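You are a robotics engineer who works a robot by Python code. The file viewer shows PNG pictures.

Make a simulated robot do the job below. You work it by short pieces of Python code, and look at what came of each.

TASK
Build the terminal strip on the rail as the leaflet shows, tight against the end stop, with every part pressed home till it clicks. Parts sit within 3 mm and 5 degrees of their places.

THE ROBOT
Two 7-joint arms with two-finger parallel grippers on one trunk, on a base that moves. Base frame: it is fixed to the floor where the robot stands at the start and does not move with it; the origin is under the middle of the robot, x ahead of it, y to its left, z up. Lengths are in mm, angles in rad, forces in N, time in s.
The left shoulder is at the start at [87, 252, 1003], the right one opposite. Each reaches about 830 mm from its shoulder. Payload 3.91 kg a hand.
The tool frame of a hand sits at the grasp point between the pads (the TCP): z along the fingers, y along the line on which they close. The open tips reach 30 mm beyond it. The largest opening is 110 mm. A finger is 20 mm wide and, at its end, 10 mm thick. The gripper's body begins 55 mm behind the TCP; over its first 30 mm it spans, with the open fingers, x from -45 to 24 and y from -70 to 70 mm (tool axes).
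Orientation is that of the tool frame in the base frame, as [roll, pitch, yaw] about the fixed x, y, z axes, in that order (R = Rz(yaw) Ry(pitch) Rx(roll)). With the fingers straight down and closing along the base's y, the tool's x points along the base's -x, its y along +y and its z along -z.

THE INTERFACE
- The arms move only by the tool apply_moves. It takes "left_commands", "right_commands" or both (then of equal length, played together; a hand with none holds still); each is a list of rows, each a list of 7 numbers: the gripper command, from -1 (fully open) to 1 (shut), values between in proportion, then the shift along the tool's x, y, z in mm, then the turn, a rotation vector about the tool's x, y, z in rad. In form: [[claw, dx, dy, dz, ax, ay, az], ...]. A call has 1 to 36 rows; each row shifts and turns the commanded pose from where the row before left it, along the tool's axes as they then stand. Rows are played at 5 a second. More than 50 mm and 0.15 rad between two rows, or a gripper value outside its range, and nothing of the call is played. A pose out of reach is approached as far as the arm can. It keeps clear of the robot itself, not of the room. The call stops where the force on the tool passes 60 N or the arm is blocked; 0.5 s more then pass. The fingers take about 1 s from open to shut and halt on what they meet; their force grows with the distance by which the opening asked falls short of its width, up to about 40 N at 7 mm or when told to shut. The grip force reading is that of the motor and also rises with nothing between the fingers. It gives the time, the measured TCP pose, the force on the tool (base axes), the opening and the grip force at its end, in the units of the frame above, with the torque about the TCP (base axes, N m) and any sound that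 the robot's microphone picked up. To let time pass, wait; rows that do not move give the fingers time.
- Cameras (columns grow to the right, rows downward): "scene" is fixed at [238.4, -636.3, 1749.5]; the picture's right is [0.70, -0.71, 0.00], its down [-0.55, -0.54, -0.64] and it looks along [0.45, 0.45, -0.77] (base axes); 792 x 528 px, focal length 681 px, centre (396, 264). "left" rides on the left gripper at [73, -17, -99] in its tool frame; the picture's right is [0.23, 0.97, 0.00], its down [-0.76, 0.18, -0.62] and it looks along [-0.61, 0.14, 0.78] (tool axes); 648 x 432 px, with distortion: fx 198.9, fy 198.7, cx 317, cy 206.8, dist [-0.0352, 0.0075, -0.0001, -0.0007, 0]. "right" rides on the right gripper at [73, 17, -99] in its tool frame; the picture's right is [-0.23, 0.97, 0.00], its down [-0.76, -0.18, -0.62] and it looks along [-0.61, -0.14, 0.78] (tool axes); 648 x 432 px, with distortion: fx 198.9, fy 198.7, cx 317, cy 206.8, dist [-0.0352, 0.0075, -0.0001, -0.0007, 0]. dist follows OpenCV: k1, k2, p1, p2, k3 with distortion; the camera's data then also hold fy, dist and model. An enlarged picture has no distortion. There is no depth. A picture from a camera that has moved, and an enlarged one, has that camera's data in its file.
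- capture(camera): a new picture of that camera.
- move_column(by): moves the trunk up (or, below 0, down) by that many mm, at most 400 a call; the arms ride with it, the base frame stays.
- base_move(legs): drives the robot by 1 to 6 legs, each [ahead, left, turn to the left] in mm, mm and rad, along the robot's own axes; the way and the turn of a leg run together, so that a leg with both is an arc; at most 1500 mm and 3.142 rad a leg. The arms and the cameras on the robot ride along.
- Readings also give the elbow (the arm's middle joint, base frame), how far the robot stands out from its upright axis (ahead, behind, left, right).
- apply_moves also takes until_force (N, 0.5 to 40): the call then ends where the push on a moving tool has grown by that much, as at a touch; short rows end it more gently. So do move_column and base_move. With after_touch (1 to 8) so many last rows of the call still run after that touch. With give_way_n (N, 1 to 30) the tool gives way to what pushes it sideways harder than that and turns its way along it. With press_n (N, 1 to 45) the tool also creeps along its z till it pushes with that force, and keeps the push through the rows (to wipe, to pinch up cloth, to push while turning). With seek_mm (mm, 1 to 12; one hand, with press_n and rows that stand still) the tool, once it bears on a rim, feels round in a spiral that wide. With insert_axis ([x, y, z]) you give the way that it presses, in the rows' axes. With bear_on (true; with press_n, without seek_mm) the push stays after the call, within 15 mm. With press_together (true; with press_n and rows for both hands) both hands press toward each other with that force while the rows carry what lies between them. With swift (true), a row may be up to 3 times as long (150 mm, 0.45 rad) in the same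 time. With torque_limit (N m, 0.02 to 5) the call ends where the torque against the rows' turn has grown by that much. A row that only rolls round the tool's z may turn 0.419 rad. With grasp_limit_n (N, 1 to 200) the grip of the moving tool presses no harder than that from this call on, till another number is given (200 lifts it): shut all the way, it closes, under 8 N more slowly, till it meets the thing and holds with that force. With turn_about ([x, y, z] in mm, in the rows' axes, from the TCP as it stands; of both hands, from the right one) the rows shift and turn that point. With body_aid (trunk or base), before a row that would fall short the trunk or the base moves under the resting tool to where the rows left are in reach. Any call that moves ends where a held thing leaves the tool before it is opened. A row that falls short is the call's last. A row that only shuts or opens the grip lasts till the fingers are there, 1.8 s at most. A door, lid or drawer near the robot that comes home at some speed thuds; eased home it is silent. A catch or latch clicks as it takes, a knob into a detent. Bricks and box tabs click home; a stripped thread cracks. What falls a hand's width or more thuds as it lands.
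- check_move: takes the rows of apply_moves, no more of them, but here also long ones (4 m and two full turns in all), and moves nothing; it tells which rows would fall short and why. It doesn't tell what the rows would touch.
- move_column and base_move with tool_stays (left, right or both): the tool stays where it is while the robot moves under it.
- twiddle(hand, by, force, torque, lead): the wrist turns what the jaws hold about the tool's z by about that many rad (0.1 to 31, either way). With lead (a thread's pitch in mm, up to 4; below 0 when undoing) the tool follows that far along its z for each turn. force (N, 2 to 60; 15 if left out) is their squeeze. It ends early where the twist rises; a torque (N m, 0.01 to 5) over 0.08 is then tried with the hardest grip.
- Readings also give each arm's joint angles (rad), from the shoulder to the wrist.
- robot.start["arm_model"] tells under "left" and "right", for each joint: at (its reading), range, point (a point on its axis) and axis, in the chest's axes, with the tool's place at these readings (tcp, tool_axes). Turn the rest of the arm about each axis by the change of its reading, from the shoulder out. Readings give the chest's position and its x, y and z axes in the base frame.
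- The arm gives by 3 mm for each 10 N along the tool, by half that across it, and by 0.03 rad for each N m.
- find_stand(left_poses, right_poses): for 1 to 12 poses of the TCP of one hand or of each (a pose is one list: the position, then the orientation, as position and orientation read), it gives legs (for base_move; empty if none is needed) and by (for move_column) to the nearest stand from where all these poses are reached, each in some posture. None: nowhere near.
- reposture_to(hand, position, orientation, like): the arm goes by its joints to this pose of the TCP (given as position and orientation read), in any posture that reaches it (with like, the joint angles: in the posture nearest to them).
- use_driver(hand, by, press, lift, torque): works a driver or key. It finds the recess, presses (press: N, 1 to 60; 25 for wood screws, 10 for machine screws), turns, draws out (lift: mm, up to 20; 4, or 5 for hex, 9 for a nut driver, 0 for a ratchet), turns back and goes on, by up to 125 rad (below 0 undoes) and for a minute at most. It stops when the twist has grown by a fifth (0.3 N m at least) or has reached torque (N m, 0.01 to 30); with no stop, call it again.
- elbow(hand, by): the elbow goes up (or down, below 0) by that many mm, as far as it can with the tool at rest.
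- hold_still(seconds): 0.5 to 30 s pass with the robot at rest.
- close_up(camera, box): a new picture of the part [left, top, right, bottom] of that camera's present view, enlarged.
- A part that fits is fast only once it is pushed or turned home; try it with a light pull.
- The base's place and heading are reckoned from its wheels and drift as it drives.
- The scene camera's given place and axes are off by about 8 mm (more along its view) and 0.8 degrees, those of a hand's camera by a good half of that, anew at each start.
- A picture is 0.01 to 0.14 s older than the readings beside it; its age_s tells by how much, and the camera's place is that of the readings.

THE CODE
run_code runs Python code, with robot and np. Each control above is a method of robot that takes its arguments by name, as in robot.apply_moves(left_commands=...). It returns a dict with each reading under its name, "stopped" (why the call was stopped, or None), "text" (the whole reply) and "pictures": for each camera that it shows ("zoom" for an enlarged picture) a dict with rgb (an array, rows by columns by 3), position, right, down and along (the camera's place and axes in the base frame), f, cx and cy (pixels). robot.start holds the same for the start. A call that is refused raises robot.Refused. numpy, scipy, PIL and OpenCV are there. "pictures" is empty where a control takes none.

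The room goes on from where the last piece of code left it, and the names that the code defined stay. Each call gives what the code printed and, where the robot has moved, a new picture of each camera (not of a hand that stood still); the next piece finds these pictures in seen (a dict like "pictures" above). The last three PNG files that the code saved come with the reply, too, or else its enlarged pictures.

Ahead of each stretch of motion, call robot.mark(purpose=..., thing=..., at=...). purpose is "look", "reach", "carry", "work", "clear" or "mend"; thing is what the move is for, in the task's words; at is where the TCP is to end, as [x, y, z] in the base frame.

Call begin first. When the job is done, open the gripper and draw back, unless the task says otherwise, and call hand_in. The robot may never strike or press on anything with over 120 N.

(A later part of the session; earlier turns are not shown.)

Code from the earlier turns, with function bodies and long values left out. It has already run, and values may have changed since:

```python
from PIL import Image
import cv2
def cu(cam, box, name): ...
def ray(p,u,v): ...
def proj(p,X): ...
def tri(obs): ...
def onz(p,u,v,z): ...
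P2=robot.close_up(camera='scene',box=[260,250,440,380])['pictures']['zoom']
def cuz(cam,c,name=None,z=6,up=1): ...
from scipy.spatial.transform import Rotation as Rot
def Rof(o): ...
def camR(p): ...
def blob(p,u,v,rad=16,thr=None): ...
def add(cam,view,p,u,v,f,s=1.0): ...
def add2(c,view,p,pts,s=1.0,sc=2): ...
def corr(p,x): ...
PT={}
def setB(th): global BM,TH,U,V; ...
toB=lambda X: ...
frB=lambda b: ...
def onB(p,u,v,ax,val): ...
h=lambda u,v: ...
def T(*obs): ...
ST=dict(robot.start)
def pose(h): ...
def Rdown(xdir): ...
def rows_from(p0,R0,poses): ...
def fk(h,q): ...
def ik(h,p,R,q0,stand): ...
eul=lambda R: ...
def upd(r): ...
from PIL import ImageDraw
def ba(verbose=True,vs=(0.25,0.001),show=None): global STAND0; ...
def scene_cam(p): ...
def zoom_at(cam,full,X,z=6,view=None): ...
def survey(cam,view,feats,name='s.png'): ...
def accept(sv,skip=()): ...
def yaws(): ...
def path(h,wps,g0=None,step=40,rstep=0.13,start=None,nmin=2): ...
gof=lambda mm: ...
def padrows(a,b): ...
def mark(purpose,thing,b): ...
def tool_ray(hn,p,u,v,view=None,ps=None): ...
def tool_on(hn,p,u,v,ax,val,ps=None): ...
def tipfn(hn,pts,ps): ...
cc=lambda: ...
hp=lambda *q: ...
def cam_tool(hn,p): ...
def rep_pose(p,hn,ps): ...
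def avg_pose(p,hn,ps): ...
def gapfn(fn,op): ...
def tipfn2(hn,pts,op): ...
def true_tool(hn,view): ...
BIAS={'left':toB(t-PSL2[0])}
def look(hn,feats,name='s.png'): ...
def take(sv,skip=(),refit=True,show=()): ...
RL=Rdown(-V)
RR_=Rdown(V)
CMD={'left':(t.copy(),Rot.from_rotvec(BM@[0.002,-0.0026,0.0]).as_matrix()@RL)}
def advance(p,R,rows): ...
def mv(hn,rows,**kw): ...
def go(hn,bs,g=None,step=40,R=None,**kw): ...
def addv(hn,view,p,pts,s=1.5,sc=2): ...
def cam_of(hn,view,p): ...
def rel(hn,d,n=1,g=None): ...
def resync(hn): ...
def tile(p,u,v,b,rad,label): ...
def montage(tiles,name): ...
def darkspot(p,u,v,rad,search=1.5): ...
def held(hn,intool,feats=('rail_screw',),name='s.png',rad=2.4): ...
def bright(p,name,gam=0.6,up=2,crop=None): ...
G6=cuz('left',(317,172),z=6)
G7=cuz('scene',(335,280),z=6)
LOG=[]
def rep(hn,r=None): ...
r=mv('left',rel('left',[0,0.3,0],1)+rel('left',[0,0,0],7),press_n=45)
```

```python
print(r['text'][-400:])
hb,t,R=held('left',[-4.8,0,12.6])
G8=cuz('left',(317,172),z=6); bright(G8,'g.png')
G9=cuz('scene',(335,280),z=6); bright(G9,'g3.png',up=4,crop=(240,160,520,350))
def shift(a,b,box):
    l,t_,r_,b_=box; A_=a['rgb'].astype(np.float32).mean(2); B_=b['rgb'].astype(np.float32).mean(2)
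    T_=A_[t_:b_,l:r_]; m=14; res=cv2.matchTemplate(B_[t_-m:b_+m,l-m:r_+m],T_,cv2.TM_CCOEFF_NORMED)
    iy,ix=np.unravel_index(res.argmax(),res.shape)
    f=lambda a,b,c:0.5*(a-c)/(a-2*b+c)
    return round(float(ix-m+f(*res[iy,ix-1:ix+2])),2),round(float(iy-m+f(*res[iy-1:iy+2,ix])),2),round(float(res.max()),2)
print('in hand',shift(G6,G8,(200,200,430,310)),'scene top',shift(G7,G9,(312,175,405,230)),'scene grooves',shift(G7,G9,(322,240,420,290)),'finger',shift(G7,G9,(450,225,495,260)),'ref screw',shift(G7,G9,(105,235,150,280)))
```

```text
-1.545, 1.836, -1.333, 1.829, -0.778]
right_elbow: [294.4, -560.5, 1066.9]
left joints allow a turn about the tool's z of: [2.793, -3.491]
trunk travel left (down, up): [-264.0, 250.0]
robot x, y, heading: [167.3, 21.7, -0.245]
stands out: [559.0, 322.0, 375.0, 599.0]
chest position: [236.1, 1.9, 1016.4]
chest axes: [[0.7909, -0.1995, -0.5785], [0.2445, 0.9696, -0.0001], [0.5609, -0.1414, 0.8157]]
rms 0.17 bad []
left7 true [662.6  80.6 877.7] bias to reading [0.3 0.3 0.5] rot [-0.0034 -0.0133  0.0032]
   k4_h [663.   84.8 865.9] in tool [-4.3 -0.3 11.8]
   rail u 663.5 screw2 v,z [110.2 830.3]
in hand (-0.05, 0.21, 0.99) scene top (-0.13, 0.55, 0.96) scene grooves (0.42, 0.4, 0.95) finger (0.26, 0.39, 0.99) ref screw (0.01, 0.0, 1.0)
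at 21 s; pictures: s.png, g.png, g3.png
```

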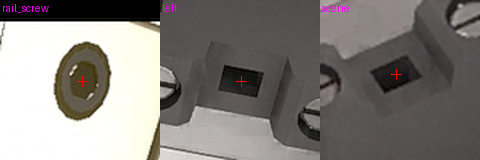

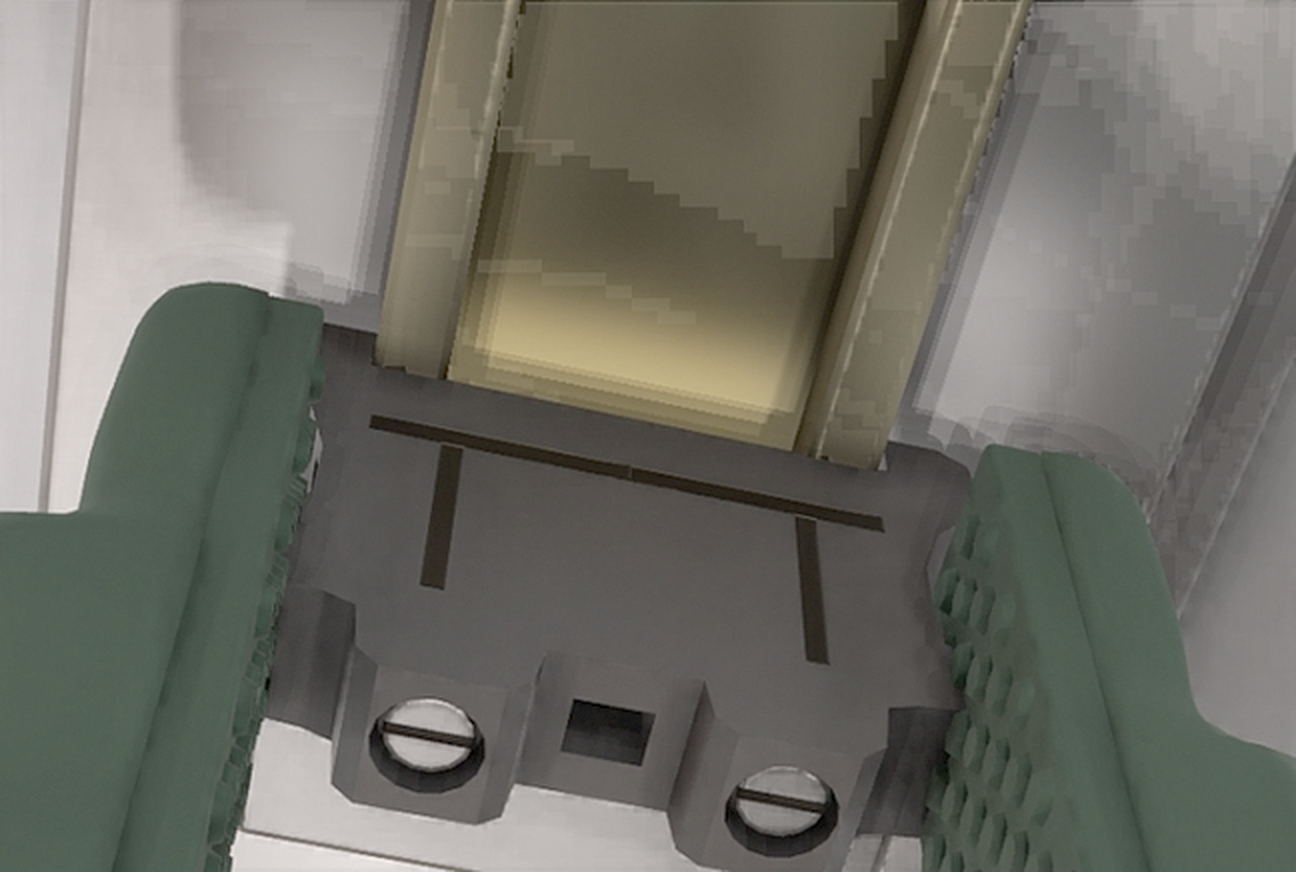

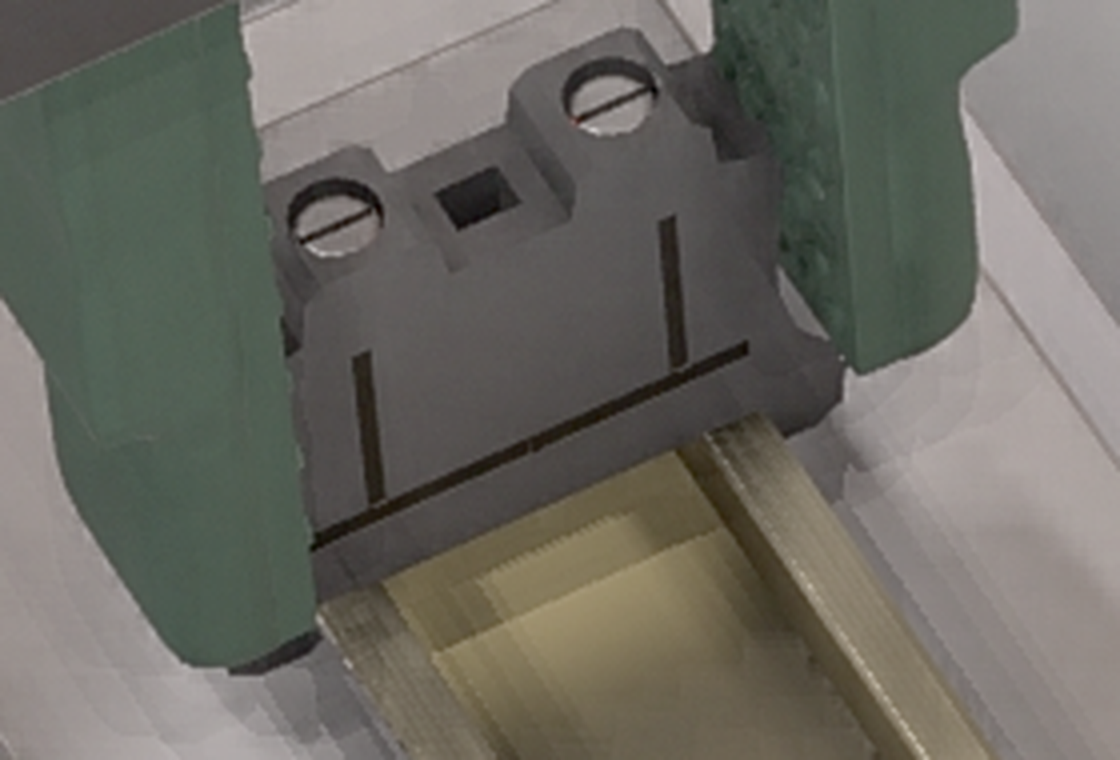

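```python
print(LOG[-1][:700])
view='left7'
def rectify(p,rgb,fn,xs,ys):
    X,Y=np.meshgrid(xs,ys); P=np.array([fn(X,Y)]).reshape(3,-1).T@BM.T
    uv=proj(p,P).astype(np.float32).reshape(len(ys),len(xs),2)
    return cv2.remap(rgb,uv[...,0],uv[...,1],cv2.INTER_CUBIC)
def stack(cam,c,n=1,z=6):
    ps=[cuz(cam,c,z=z) for _ in range(n)]; p=dict(ps[0]); p['rgb']=np.mean([q['rgb'] for q in ps],0).astype('uint8'); return p
g8=cam_of('left',view,G8); g9=scene_cam(G9)
vf=hb[1]-5
xs=np.arange(636,692,0.04); ys=np.arange(850,828,-0.04)
ims=[rectify(c,p['rgb'],lambda X,Y:(X,X*0+vf,Y),xs,ys) for c,p in((g8,G8),(g9,G9))]
im=np.vstack(ims); im=np.clip((im/255.)**0.55*300,0,255).astype('uint8'); I=Image.fromarray(im); dr=ImageDraw.Draw(I)
for k in range(2):
    for z in range(830,850,2): y=k*len(ys)+(850-z)/0.04; dr.line([0,y,15,y],fill=(255,0,0)); dr.text((18,y-5),str(z),fill=(255,0,0))
    for u in range(640,692,2): x=(u-636)/0.04; dr.line([x,k*len(ys),x,k*len(ys)+12],fill=(255,0,0)); dr.text((x-9,k*len(ys)+14),str(u),fill=(255,0,0))
I.save('g.png')
E=cuz('scene',(358,325),z=6); bright(E,'g3.png',gam=0.9,up=5,crop=(290,190,520,350))
```

```text
clock: 21.2
left_position: [661.8, -84.7, 877.2]
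left_orientation: [-3.126, -0.002, -1.815]
left_ft_force: [2.0, 2.5, 46.1]
left_mean force: [1.78, 0.92, 33.3]
left_moment: [0.38, 0.08, 0.01]
left_opening: 40.4
left_grip_force: 39.8
left_joint angles: [2.491, 0.267, -1.759, 1.642, -1.299, 1.443, -0.237]
left_elbow: [637.8, 222.2, 1094.4]
right_position: [558.0, -429.9, 962.0]
right_orientation: [3.139, -0.002, 1.328]
right_ft_force: [0.6, 0.0, 0.2]
right_mean force: [-0.01, -0.15, 0.04]
right_moment: [0.0, 0.02, 0.01]
right_opening: 40.0
right_grip_force: 0.0
right_joint angles: [2.517, 1.073, -1.545, 1.836, -1.333, 1.829, -0.778]
right_elbow: [294.4, -560.5, 1066.9]
left joints allow a turn
at 21 s; pictures: g.png, g3.png
```

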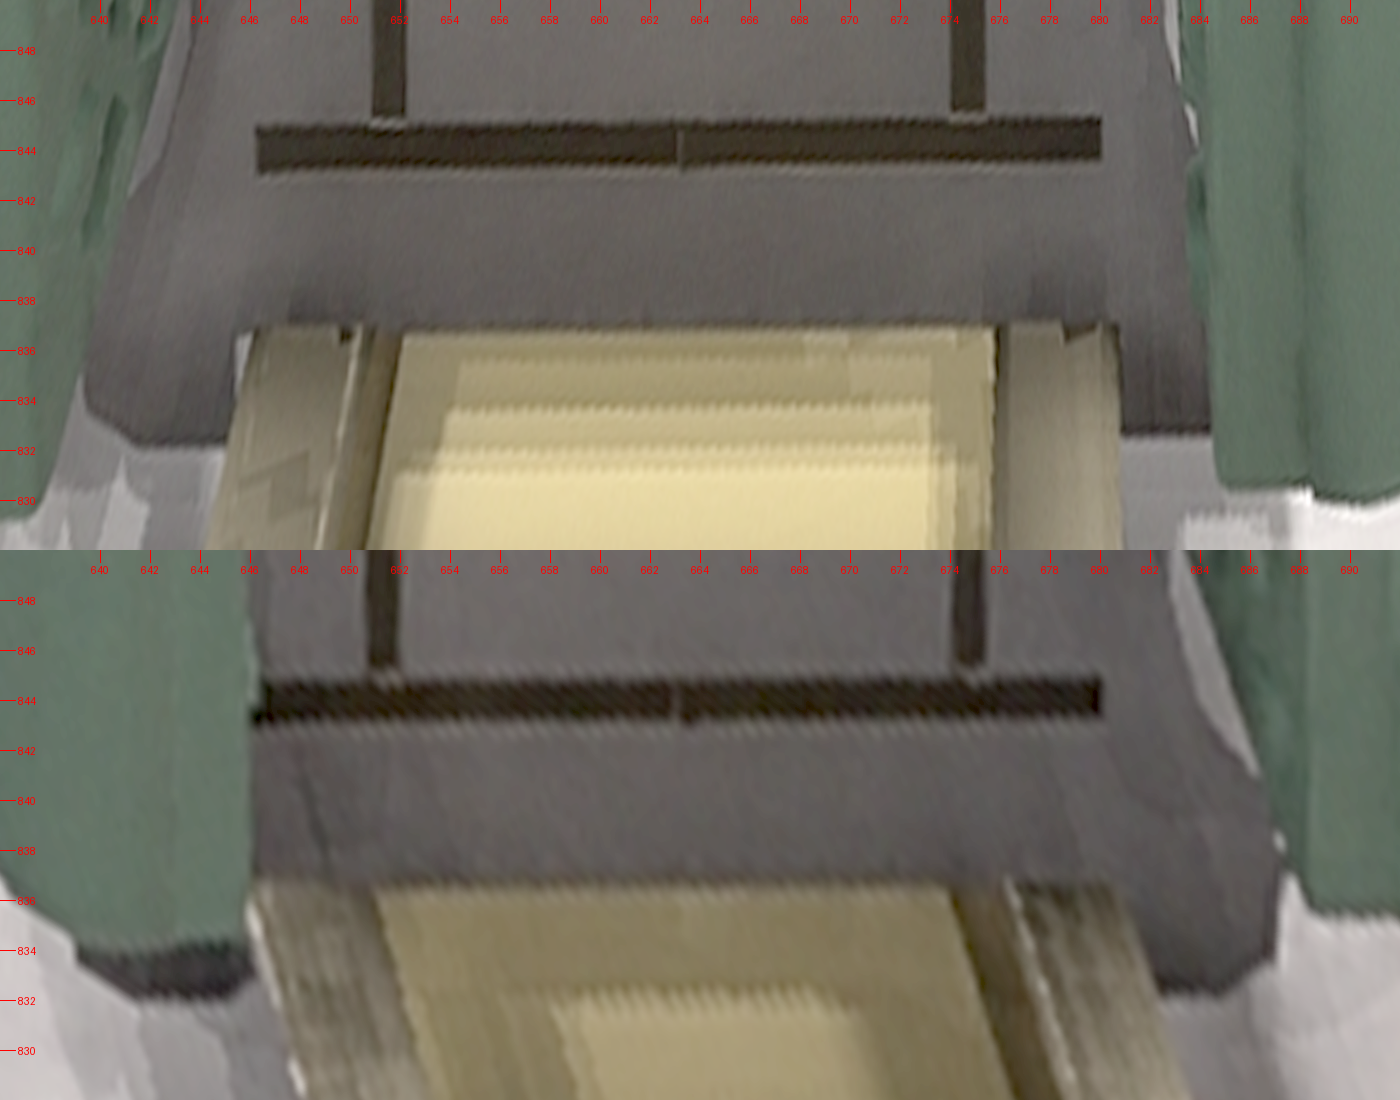

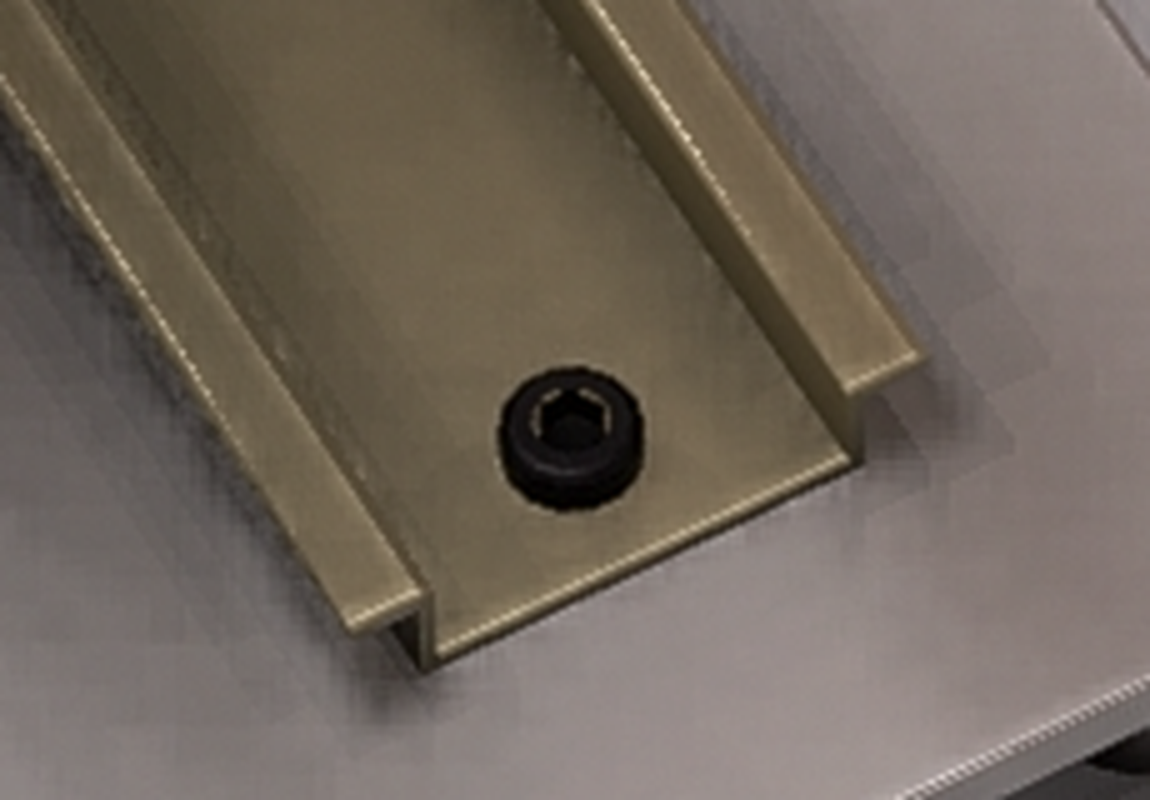

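```python
xs=np.arange(636,692,0.05); ys=np.arange(98,70,-0.05); ZR=836.8
ims=[rectify(scene_cam(p),p['rgb'],lambda X,Y:(X,Y,X*0+ZR),xs,ys) for p in(P2,G9)]
im=np.vstack(ims); im=np.clip((im/255.)**0.6*290,0,255).astype('uint8'); I=Image.fromarray(im); dr=ImageDraw.Draw(I)
for k in range(2):
    for z in range(72,98,2):
        y=k*len(ys)+(98-z)/0.05; dr.text((18,y-5),str(z),fill=(255,0,0))
        for x in range(0,1120,140): dr.line([x,y,x+10,y],fill=(255,0,0))
I.save('g.png')
```

```text
at 21 s; pictures: g.png
```

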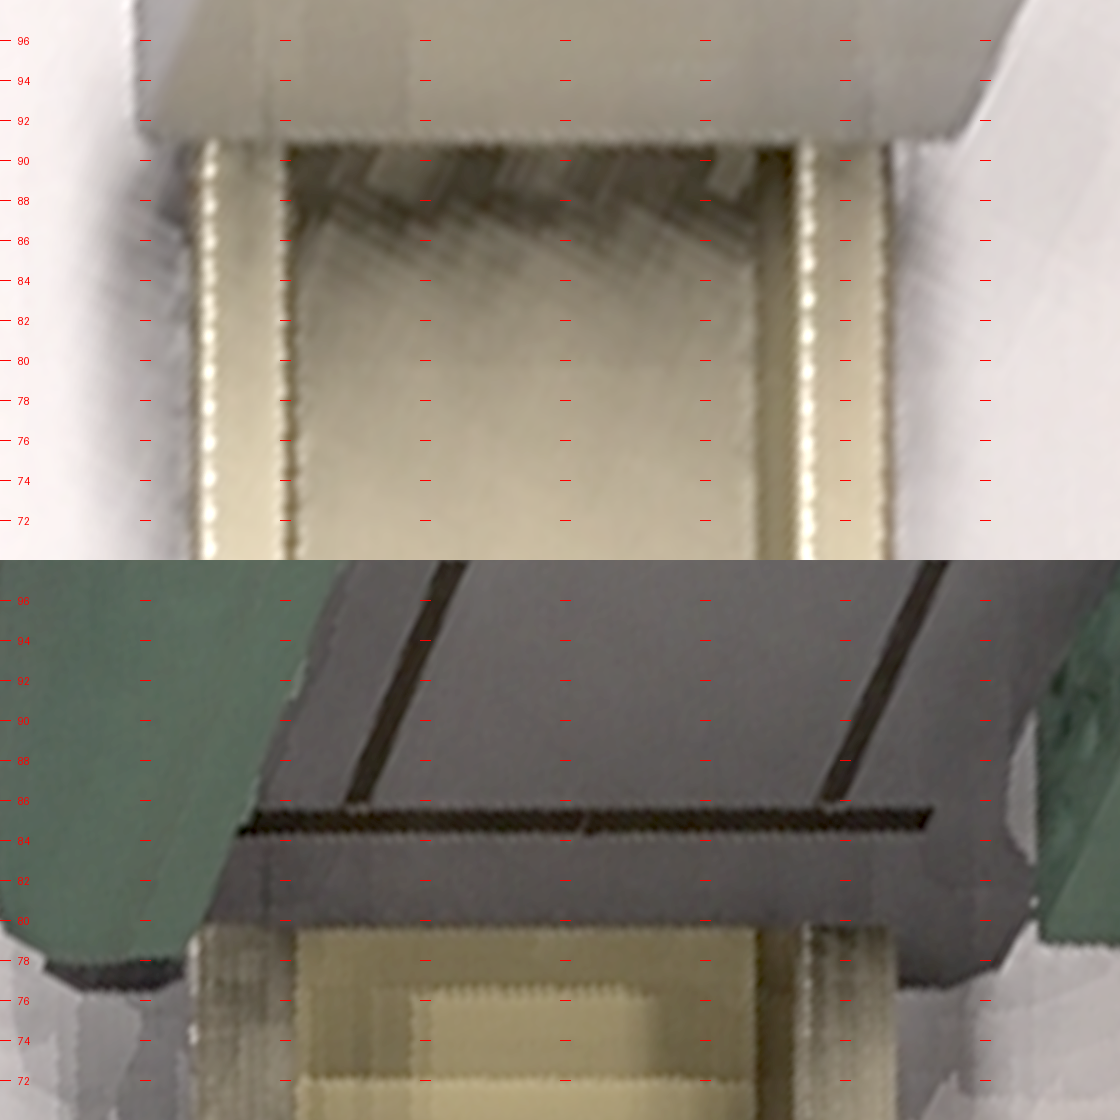

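```python
mark('mend','grey terminal block',[663.3,78.3,878.3])
r=mv('left',rel('left',[0,0,0],5),press_n=2); resync('left')
if ST['left_ft_force'][2]<6:
    r=mv('left',[[gof(50),0,0,0,0,0,0]])
    G10=cuz('scene',(335,280),z=6); print('block moved',shift(G9,G10,(322,240,420,290))); bright(G10,'g3.png',up=3,crop=(240,130,540,360))
```

```text
left B [662.6  80.4 877.5] rot [-0.003  -0.0076 -0.0014] F(u,v,z) [ 1.5 -1.5  0.4] M [-0.03 -0.08 -0.05] open 40.4 grip 40.2 t 22.4
  > left_mean force: [1.56, -0.69, 12.32]
  > right_mean force: [-0.05, 0.2, -0.07]
left B [661.5  81.5 877.6] rot [ 0.002  -0.0016  0.0006] F(u,v,z) [-0.3 -1.   0. ] M [-0.01  0.03  0.01] open 50.3 grip 0.0 t 23.0
  > left_mean force: [0.54, -0.76, 0.86]
  > right_mean force: [0.02, -0.01, -0.09]
block moved (-0.12, -1.09, 0.94)
at 23 s; pictures: scene, left, g3.png
```

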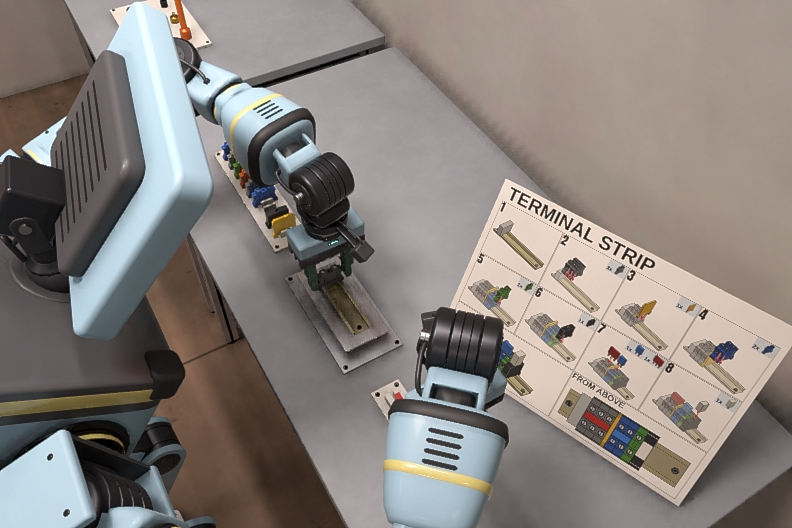

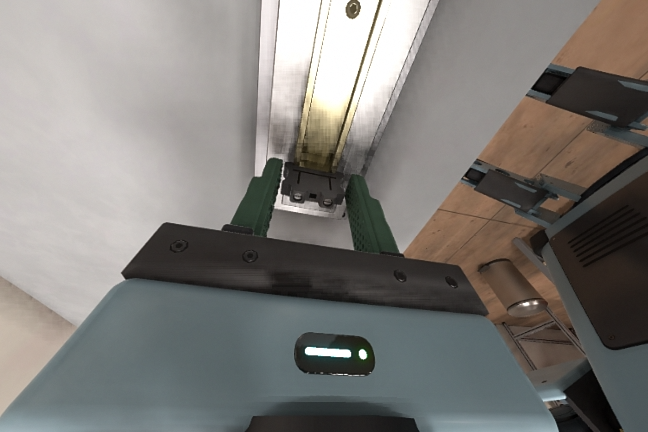

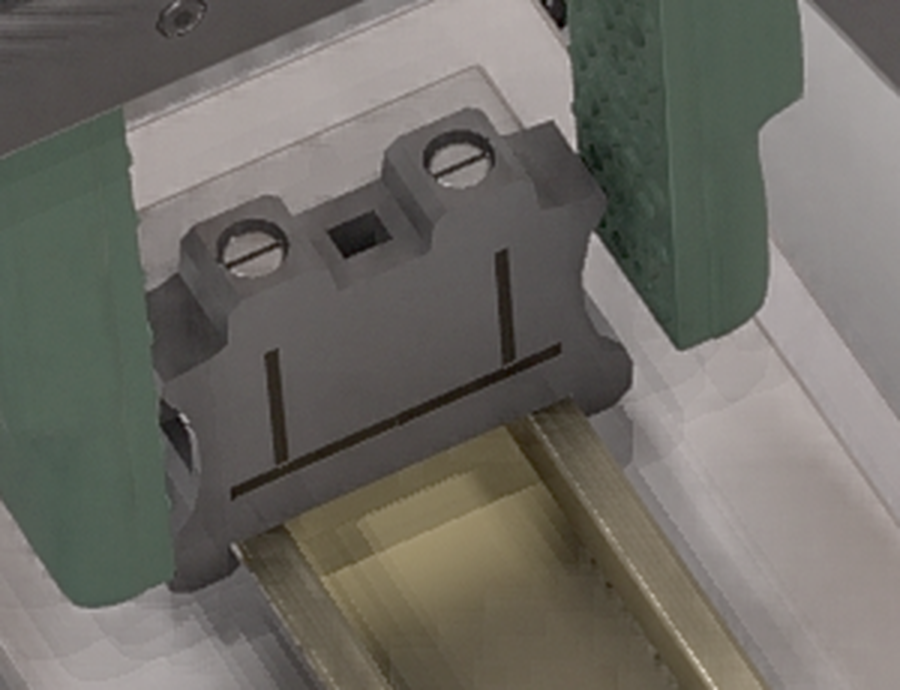

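```python
resync('left')
mark('mend','grey terminal block',[663.3,79.3,878])
r=mv('left',rel('left',[0.7,-3.4,0.2],2)+[[1,0,0,0,0,0,0]])
G11=cuz('scene',(335,280),z=6); print('block moved',shift(G9,G11,(322,240,420,290)))
r=mv('left',rel('left',[0,4.5,0],9),until_force=4); resync('left')
G12=cuz('scene',(335,280),z=6); print('block moved',shift(G9,G12,(322,240,420,290)))
def vshift(px):
    a=onB(scene_cam(G9),370,265,2,844); b=onB(scene_cam(G9),370+px[0],265+px[1],2,844); return (b-a).round(2)
print(vshift(shift(G9,G12,(322,240,420,290))))
bright(G12,'g3.png',up=3,crop=(240,130,540,360))
```

```text
left B [664.2  78.4 877.3] rot [ 0.002  -0.0004  0.0006] F(u,v,z) [ 0.5 -0.1  0.9] M [ 0.02 -0.03  0.01] open 39.9 grip 39.9 t 24.6
block moved (-0.27, -1.34, 0.93)
left B [664.1  78.9 877.3] rot [-0.002  -0.0016 -0.0004] F(u,v,z) [ 0.5 -0.9 -1.1] M [ 0.01 -0.02  0.02] open 39.9 grip 40.0 t 26.4
  > stopped in row 6 (left hand): the force on the tool changed by as much as was asked; the commanded pose now lies on the row's line, as far along as the tool got
block moved (-1.12, -2.31, 0.94)
[0.1  0.87 0.  ]
at 26 s; pictures: scene, left, g3.png
```

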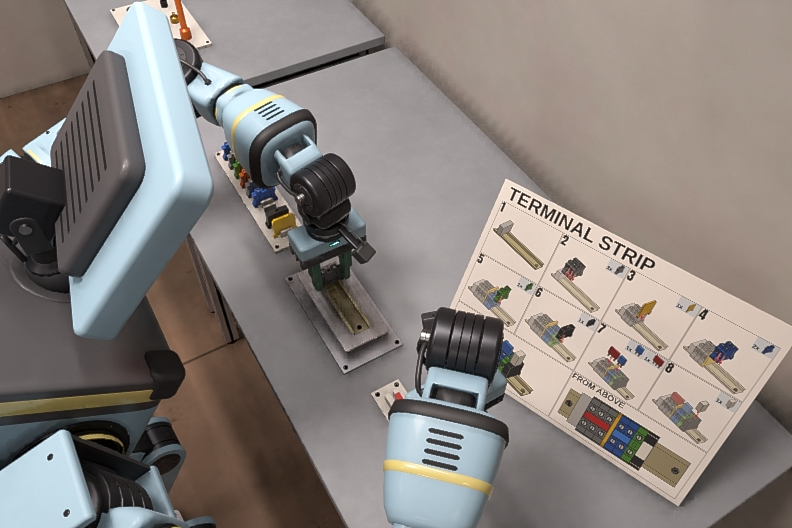

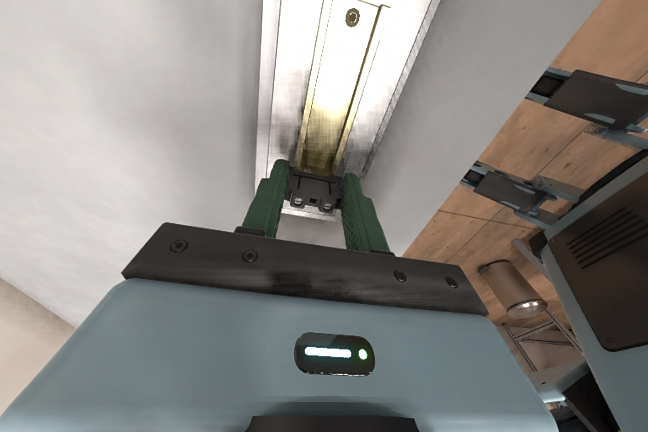

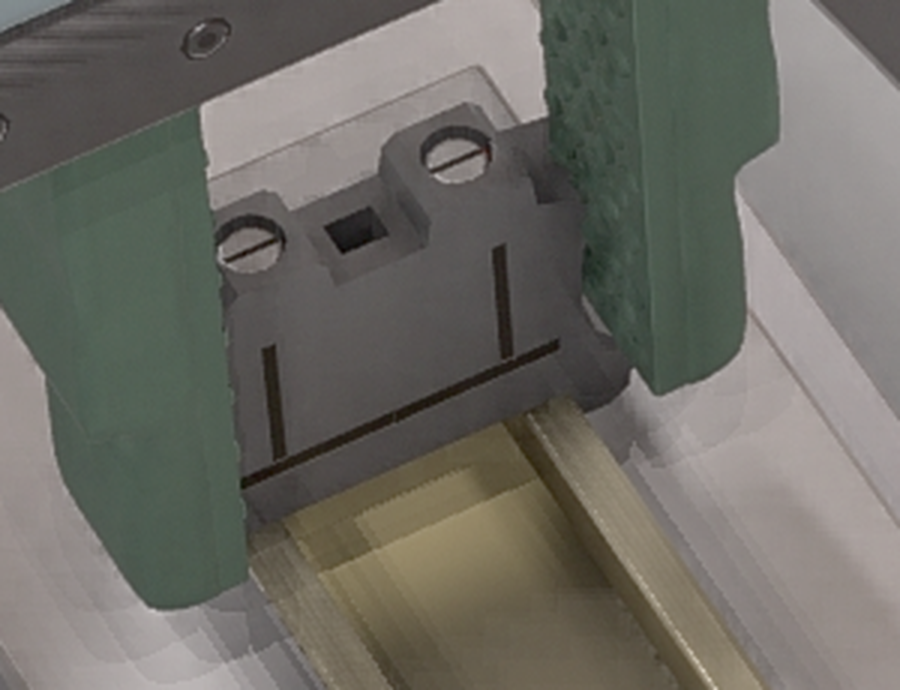

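```python
mark('work','grey terminal block',[663.3,79.3,877.5])
r=mv('left',rel('left',[0,1.0,0],2)+rel('left',[0,0,0],5),press_n=25)
G13=cuz('scene',(335,280),z=6); print(vshift(shift(G9,G13,(322,240,420,290))))
Image.new('RGB',(8,8)).save('z.png')
```

```text
left B [664.3  78.8 877.2] rot [-0.002  -0.0036 -0.0024] F(u,v,z) [ 1.7 -0.7 24.4] M [ 0.23  0.3  -0.08] open 39.9 grip 40.7 t 27.9
  > left_mean force: [1.06, -2.06, 24.53]
  > right_mean force: [0.02, -0.24, 0.07]
  > heard: snap
[0.34 0.61 0.  ]
at 28 s; pictures: scene, z.png
```

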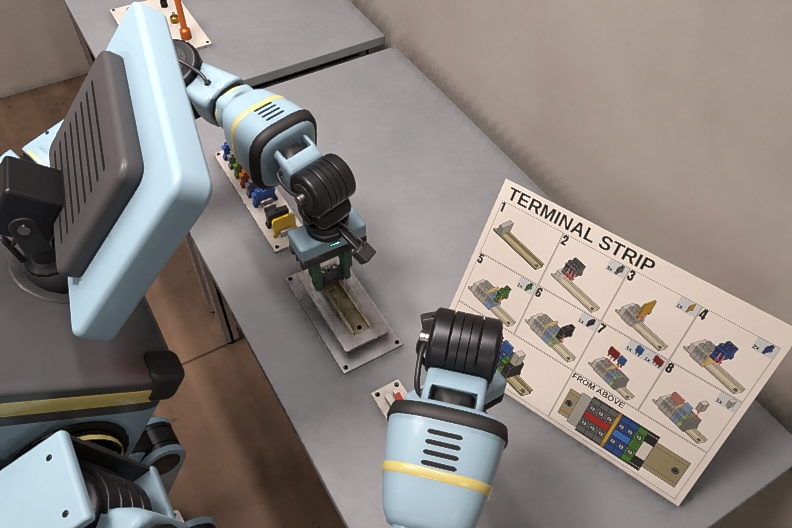

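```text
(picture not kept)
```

```python
KZ=2.15
def release_and_go(hn,bs,g_open,g_end=None,step=40,thing='',nextthing=''):
    p,R=pose(hn); F_=ST[hn+'_ft_force'][2]; t=p+frB(BIAS[hn]); dz=max(F_,0)/KZ
    CMD[hn]=(t-[0,0,dz],CMD[hn][1]); b=toB(t)
    mark('clear',thing,b+[0,0,25])
    rows=rel(hn,[0,0,dz],1)+[[g_open,0,0,0,0,0,0]]
    st=advance(*CMD[hn],rows); Rn=RL if hn=='left' else RR_
    rows+=path(hn,[(frB(b+[0,0,28]),Rn,g_open)]+[(frB(x),Rn,g_open if g_end is None else g_end) for x in bs],g0=g_open,step=step,start=st)
    return rows
def split_mv(hn,rows,k,marks):
    pass
OFF=np.array([0,-7.4,12.5])
BIAS['left']=np.array([-0.2,-0.2,-0.2])
g=toB(PT['h4'])+OFF; print(g)
rows=release_and_go('left',[[662,115,920],[655,g[1]-30,915],g+[0,0,32],g],gof(62),thing='grey terminal block')
mark('reach','second grey terminal block',g)
r=mv('left',rows)
sv=look('left',['tray_nr','tray_fr','h1','h3','h4','h5'])
```

```text
[653.66422066 358.68990548 852.55573394]
left B [650.7 359.9 851.5] rot [-0.002  -0.0036 -0.0024] F(u,v,z) [-0.1  0.4  0. ] M [-0.01  0.02  0.01] open 62.1 grip 0.1 t 31.0
at 31 s; pictures: scene, left, s.png
```

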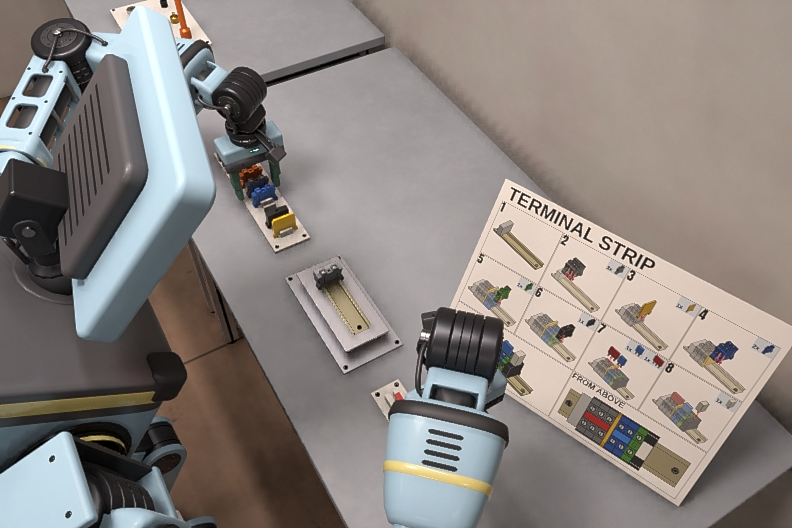

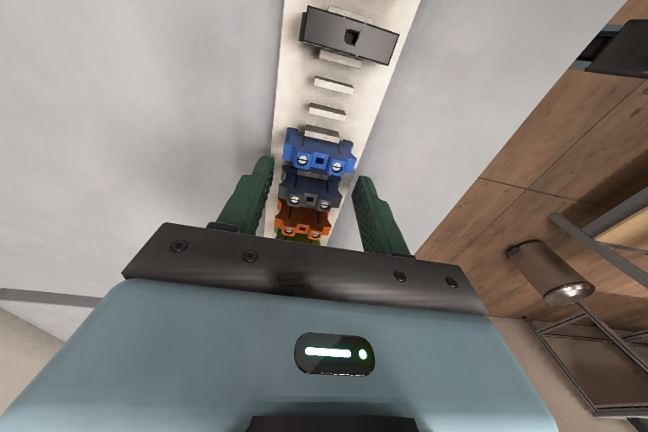

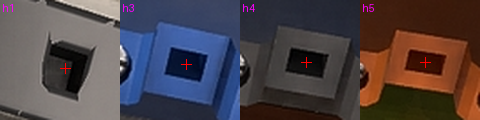

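```python
t,R=take(sv,skip=('h1',),show=['h4'])
def strip_view(name='g3.png',c=(335,280),crop=(240,130,540,360),up=3):
    p=cuz('scene',c,z=6); bright(p,name,gam=0.7,up=up,crop=crop); return p
Z1=strip_view()
def scene_hole(p,b,rad=2.4):
    X=frB(b); u,v=proj(scene_cam(p),X)[0]; rr=rad*p['f']/((X-p['position'])@p['along']); d=darkspot(p,u,v,rr*0.85)
    return onB(scene_cam(p),d[1],d[2],2,b[2])
print('block 1 hole',scene_hole(Z1,[663.4,85.5,865.9]).round(2))
```

```text
rms 0.17 bad []
left8 true [650.9 359.7 851. ] bias to reading [ 0.2 -0.2 -0.5] rot [-0.0022 -0.0036 -0.0035]
   h4 [653.5 366.1 840.1] in tool [-6.4 -2.6 10.8]
block 1 hole [663.51  85.58 865.9 ]
at 31 s; pictures: g3.png
```

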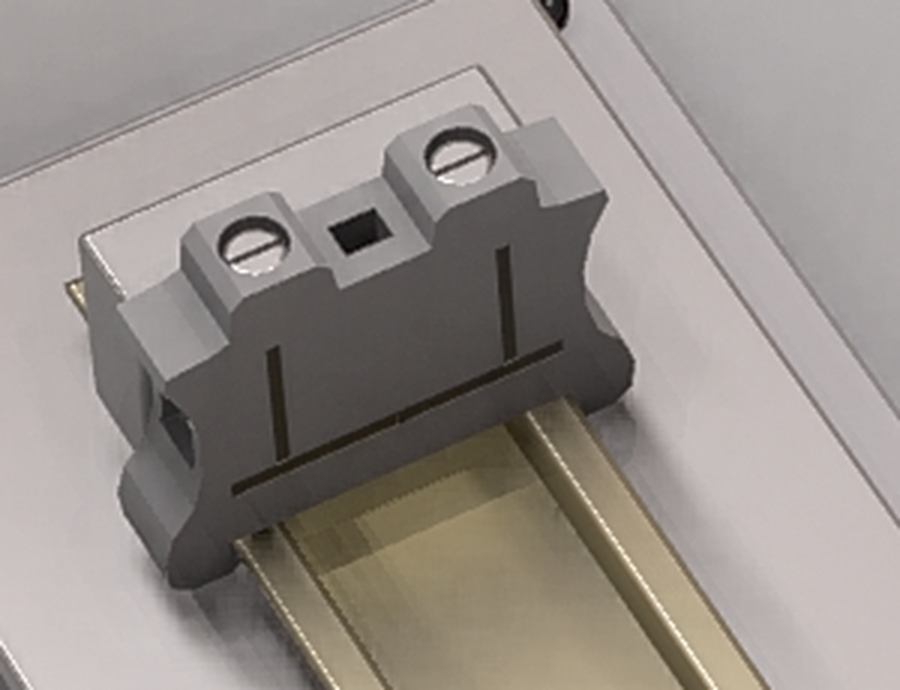

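```python
SEAT=np.array([663.5,0,865.9])
def grasp_carry(hn,t,g,hover,thing,wmin,wmax,lift=66,step=36):
    CMD[hn]=(t.copy(),CMD[hn][1])
    d=g-toB(t); mark('reach',thing,g)
    rows=(rel(hn,d,1) if np.abs(d).max()>0.6 else [])+[[1,0,0,0,0,0,0]]
    r=mv(hn,rows)
    if not(wmin<ST[hn+'_opening']<wmax): print('unexpected opening'); return False
    b0=toB(CMD[hn][0]); mark('carry',thing,hover); s=np.sign(hover[1]-b0[1])
    top=max(b0[2]+lift,hover[2]+42)
    go(hn,[b0+[0,0,44],[b0[0]+1,b0[1]+s*14,b0[2]+lift],[hover[0],hover[1]-s*25,top+2],[hover[0],hover[1]+s*2,top-10],hover],step=step)
    return True
g=toB(PT['h4'])+OFF
vs2=75.6
ok=grasp_carry('left',t,g,SEAT+[0,vs2-3,9]+OFF,'second grey terminal block',37,44)
if ok: hb,t,R=held('left',[-7.4,0,12.5])
```

```text
left B [655.4 357.3 853.5] rot [-0.002  -0.0036 -0.0024] F(u,v,z) [0.3 0.3 0.3] M [ 0.01 -0.03  0.04] open 40.3 grip 40.3 t 32.1
left B [666.1  66.3 887.9] rot [-0.002  -0.0036 -0.0024] F(u,v,z) [-0.   0.2 -0.7] M [ 0.02 -0.01  0.04] open 40.3 grip 40.1 t 34.9
rms 0.17 bad []
left9 true [666.   65.6 887.6] bias to reading [-0.1 -0.8 -0.3] rot [-0.0035 -0.0023 -0.0009]
   k5_h [666.2  72.9 875.5] in tool [-7.3 -0.2 12. ]
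   rail u 663.5 screw2 v,z [110.2 830.2]
at 35 s; pictures: scene, left, s.png
```

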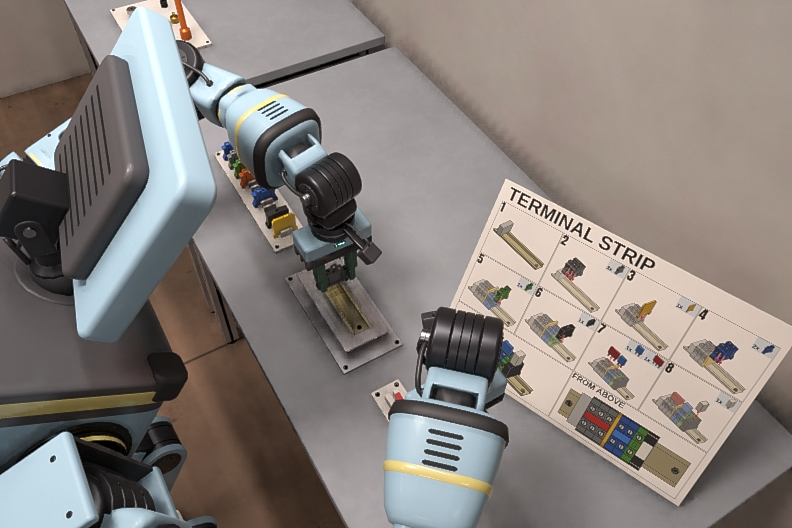

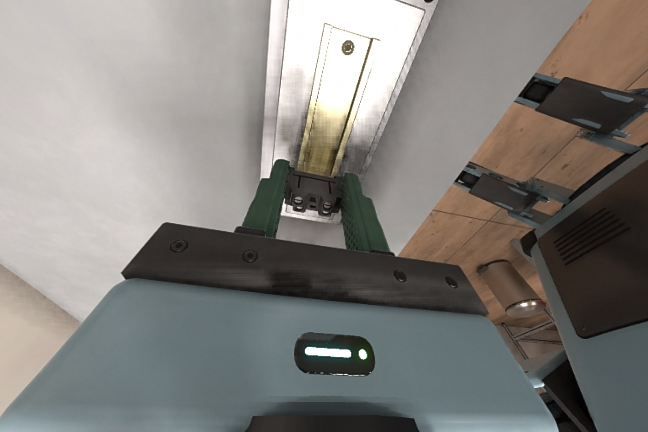

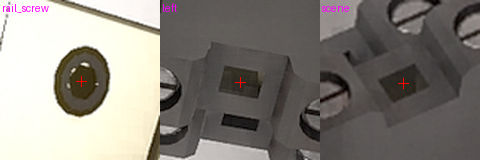

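```python
def set_on(hn,hb,vs,zseat,thing,uoff=0):
    d=np.array([SEAT[0]+uoff,vs,zseat])-hb
    mark('carry',thing,toB(pose(hn)[0])+d)
    rows=rel(hn,[d[0],0,-2.5],1)+rel(hn,[0,d[1]-1.5,d[2]+2.5+1.2],3)+rel(hn,[0,4.2,0],7)
    r=mv(hn,rows,until_force=3); 
    if r['stopped']: resync(hn)
    return r
r=set_on('left',hb,vs2,865.9,'second grey terminal block')
hb,t,R=held('left',[-7.4,0,12.2])
```

```text
left B [663.   65.3 882.2] rot [ 0.001  -0.0046 -0.0004] F(u,v,z) [1.3 0.9 0.7] M [ 0.04 -0.08  0.  ] open 40.3 grip 39.3 t 36.6
  > stopped in row 6 (left hand): the force on the tool changed by as much as was asked; the commanded pose now lies on the row's line, as far along as the tool got
rms 0.17 bad []
left10 true [662.8  65.9 881.3] bias to reading [-0.2  0.5 -0.9] rot [-0.0006 -0.004  -0.0018]
   k6_h [663.   74.1 867.8] in tool [-8.2 -0.1 13.5]
   rail u 663.4 screw2 v,z [110.2 830.2]
at 37 s; pictures: scene, left, s.png
```

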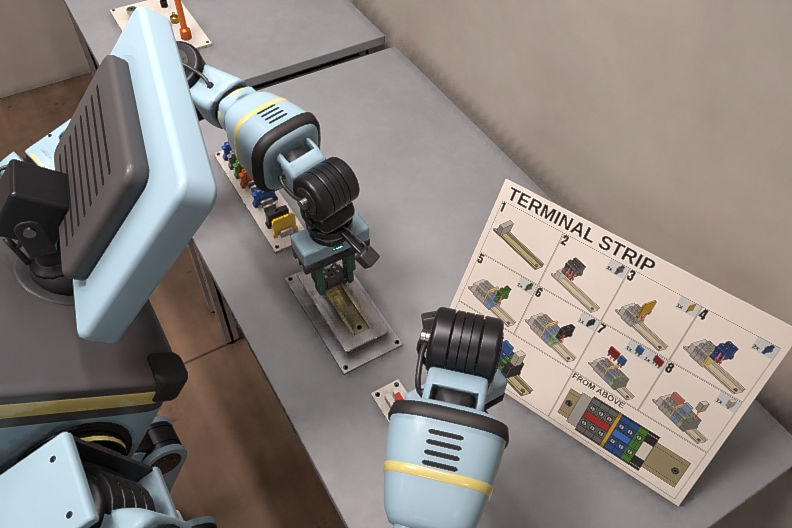

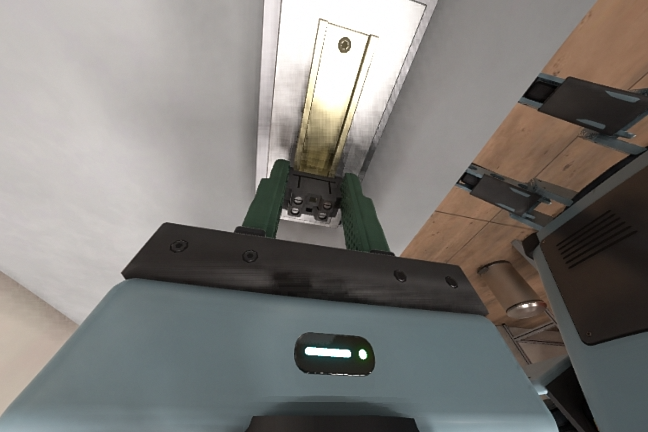

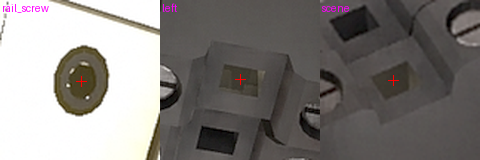

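```python
r=mv('left',rel('left',[0.6,0,0],1)+rel('left',[0,0.3,-2.6],2)+rel('left',[0,4.2,0],7),until_force=4)
if r['stopped']: resync('left')
hb,t,R=held('left',[-7.6,0,12.6])
```

```text
left B [664.5  67.2 877.3] rot [-0.006  -0.0026 -0.0014] F(u,v,z) [0.6 3.3 4.2] M [-0.22 -0.02  0.02] open 40.3 grip 40.2 t 38.1
  > heard: snap
  > stopped in row 5 (left hand): the force on the tool changed by as much as was asked; the commanded pose now lies on the row's line, as far along as the tool got
rms 0.18 bad []
left11 true [663.6  67.3 877.8] bias to reading [-0.9  0.2  0.5] rot [-0.0073 -0.0023 -0.0039]
   k7_h [663.8  75.8 864. ] in tool [-8.6 -0.1 13.7]
   rail u 663.4 screw2 v,z [110.2 830. ]
at 38 s; pictures: scene, left, s.png
```

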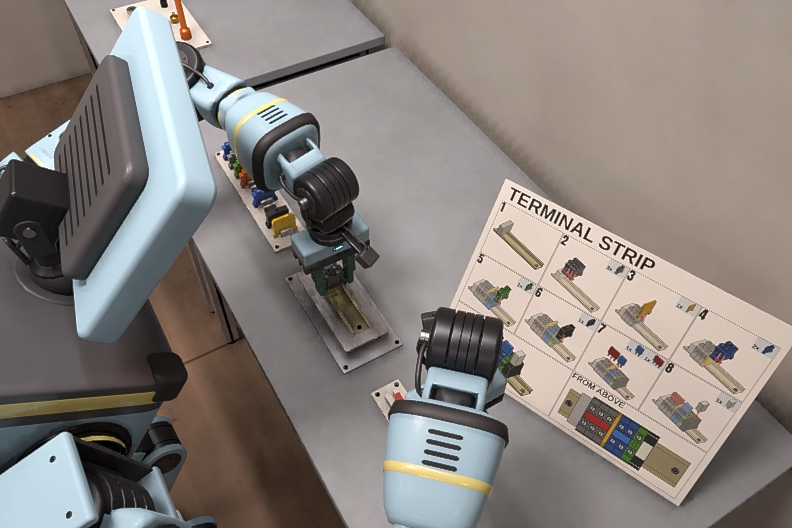

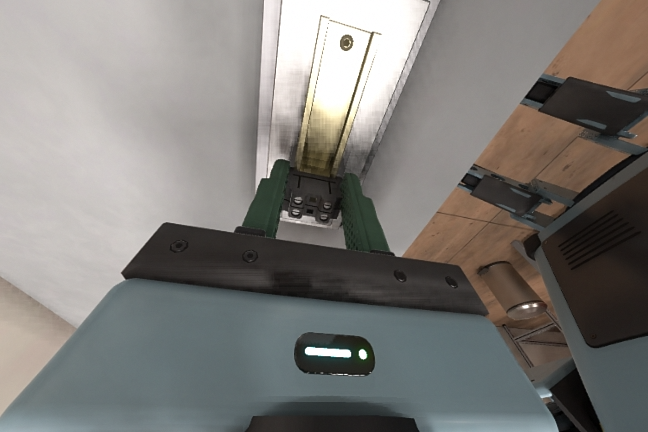

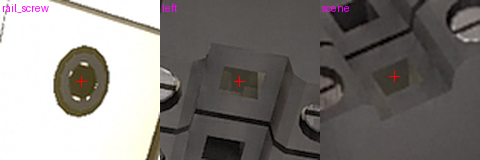

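```python
g=toB(PT['h7'])+OFF; print(g)
rows=release_and_go('left',[[662,105,920],[655,g[1]-30,915],g+[0,0,32],g],gof(62),thing='second grey terminal block')
mark('reach','third grey terminal block',g)
r=mv('left',rows)
sv=look('left',['h5','h6','h7','h8','tray_nl'])
Z2=strip_view()
print('holes',scene_hole(Z2,[663.4,85.5,865.9]).round(2),scene_hole(Z2,[663.4,75.5,865.9]).round(2))
```

```text
[653.6141583  448.61486476 852.37095531]
left B [652.6 449.  853.5] rot [-0.006  -0.0026 -0.0014] F(u,v,z) [-0.5  0.7 -0.1] M [-0.01 -0.   -0.01] open 62.4 grip 0.1 t 41.7
holes [663.41  85.32 865.9 ] [663.41  75.18 865.9 ]
at 42 s; pictures: scene, left, s.png, g3.png
```

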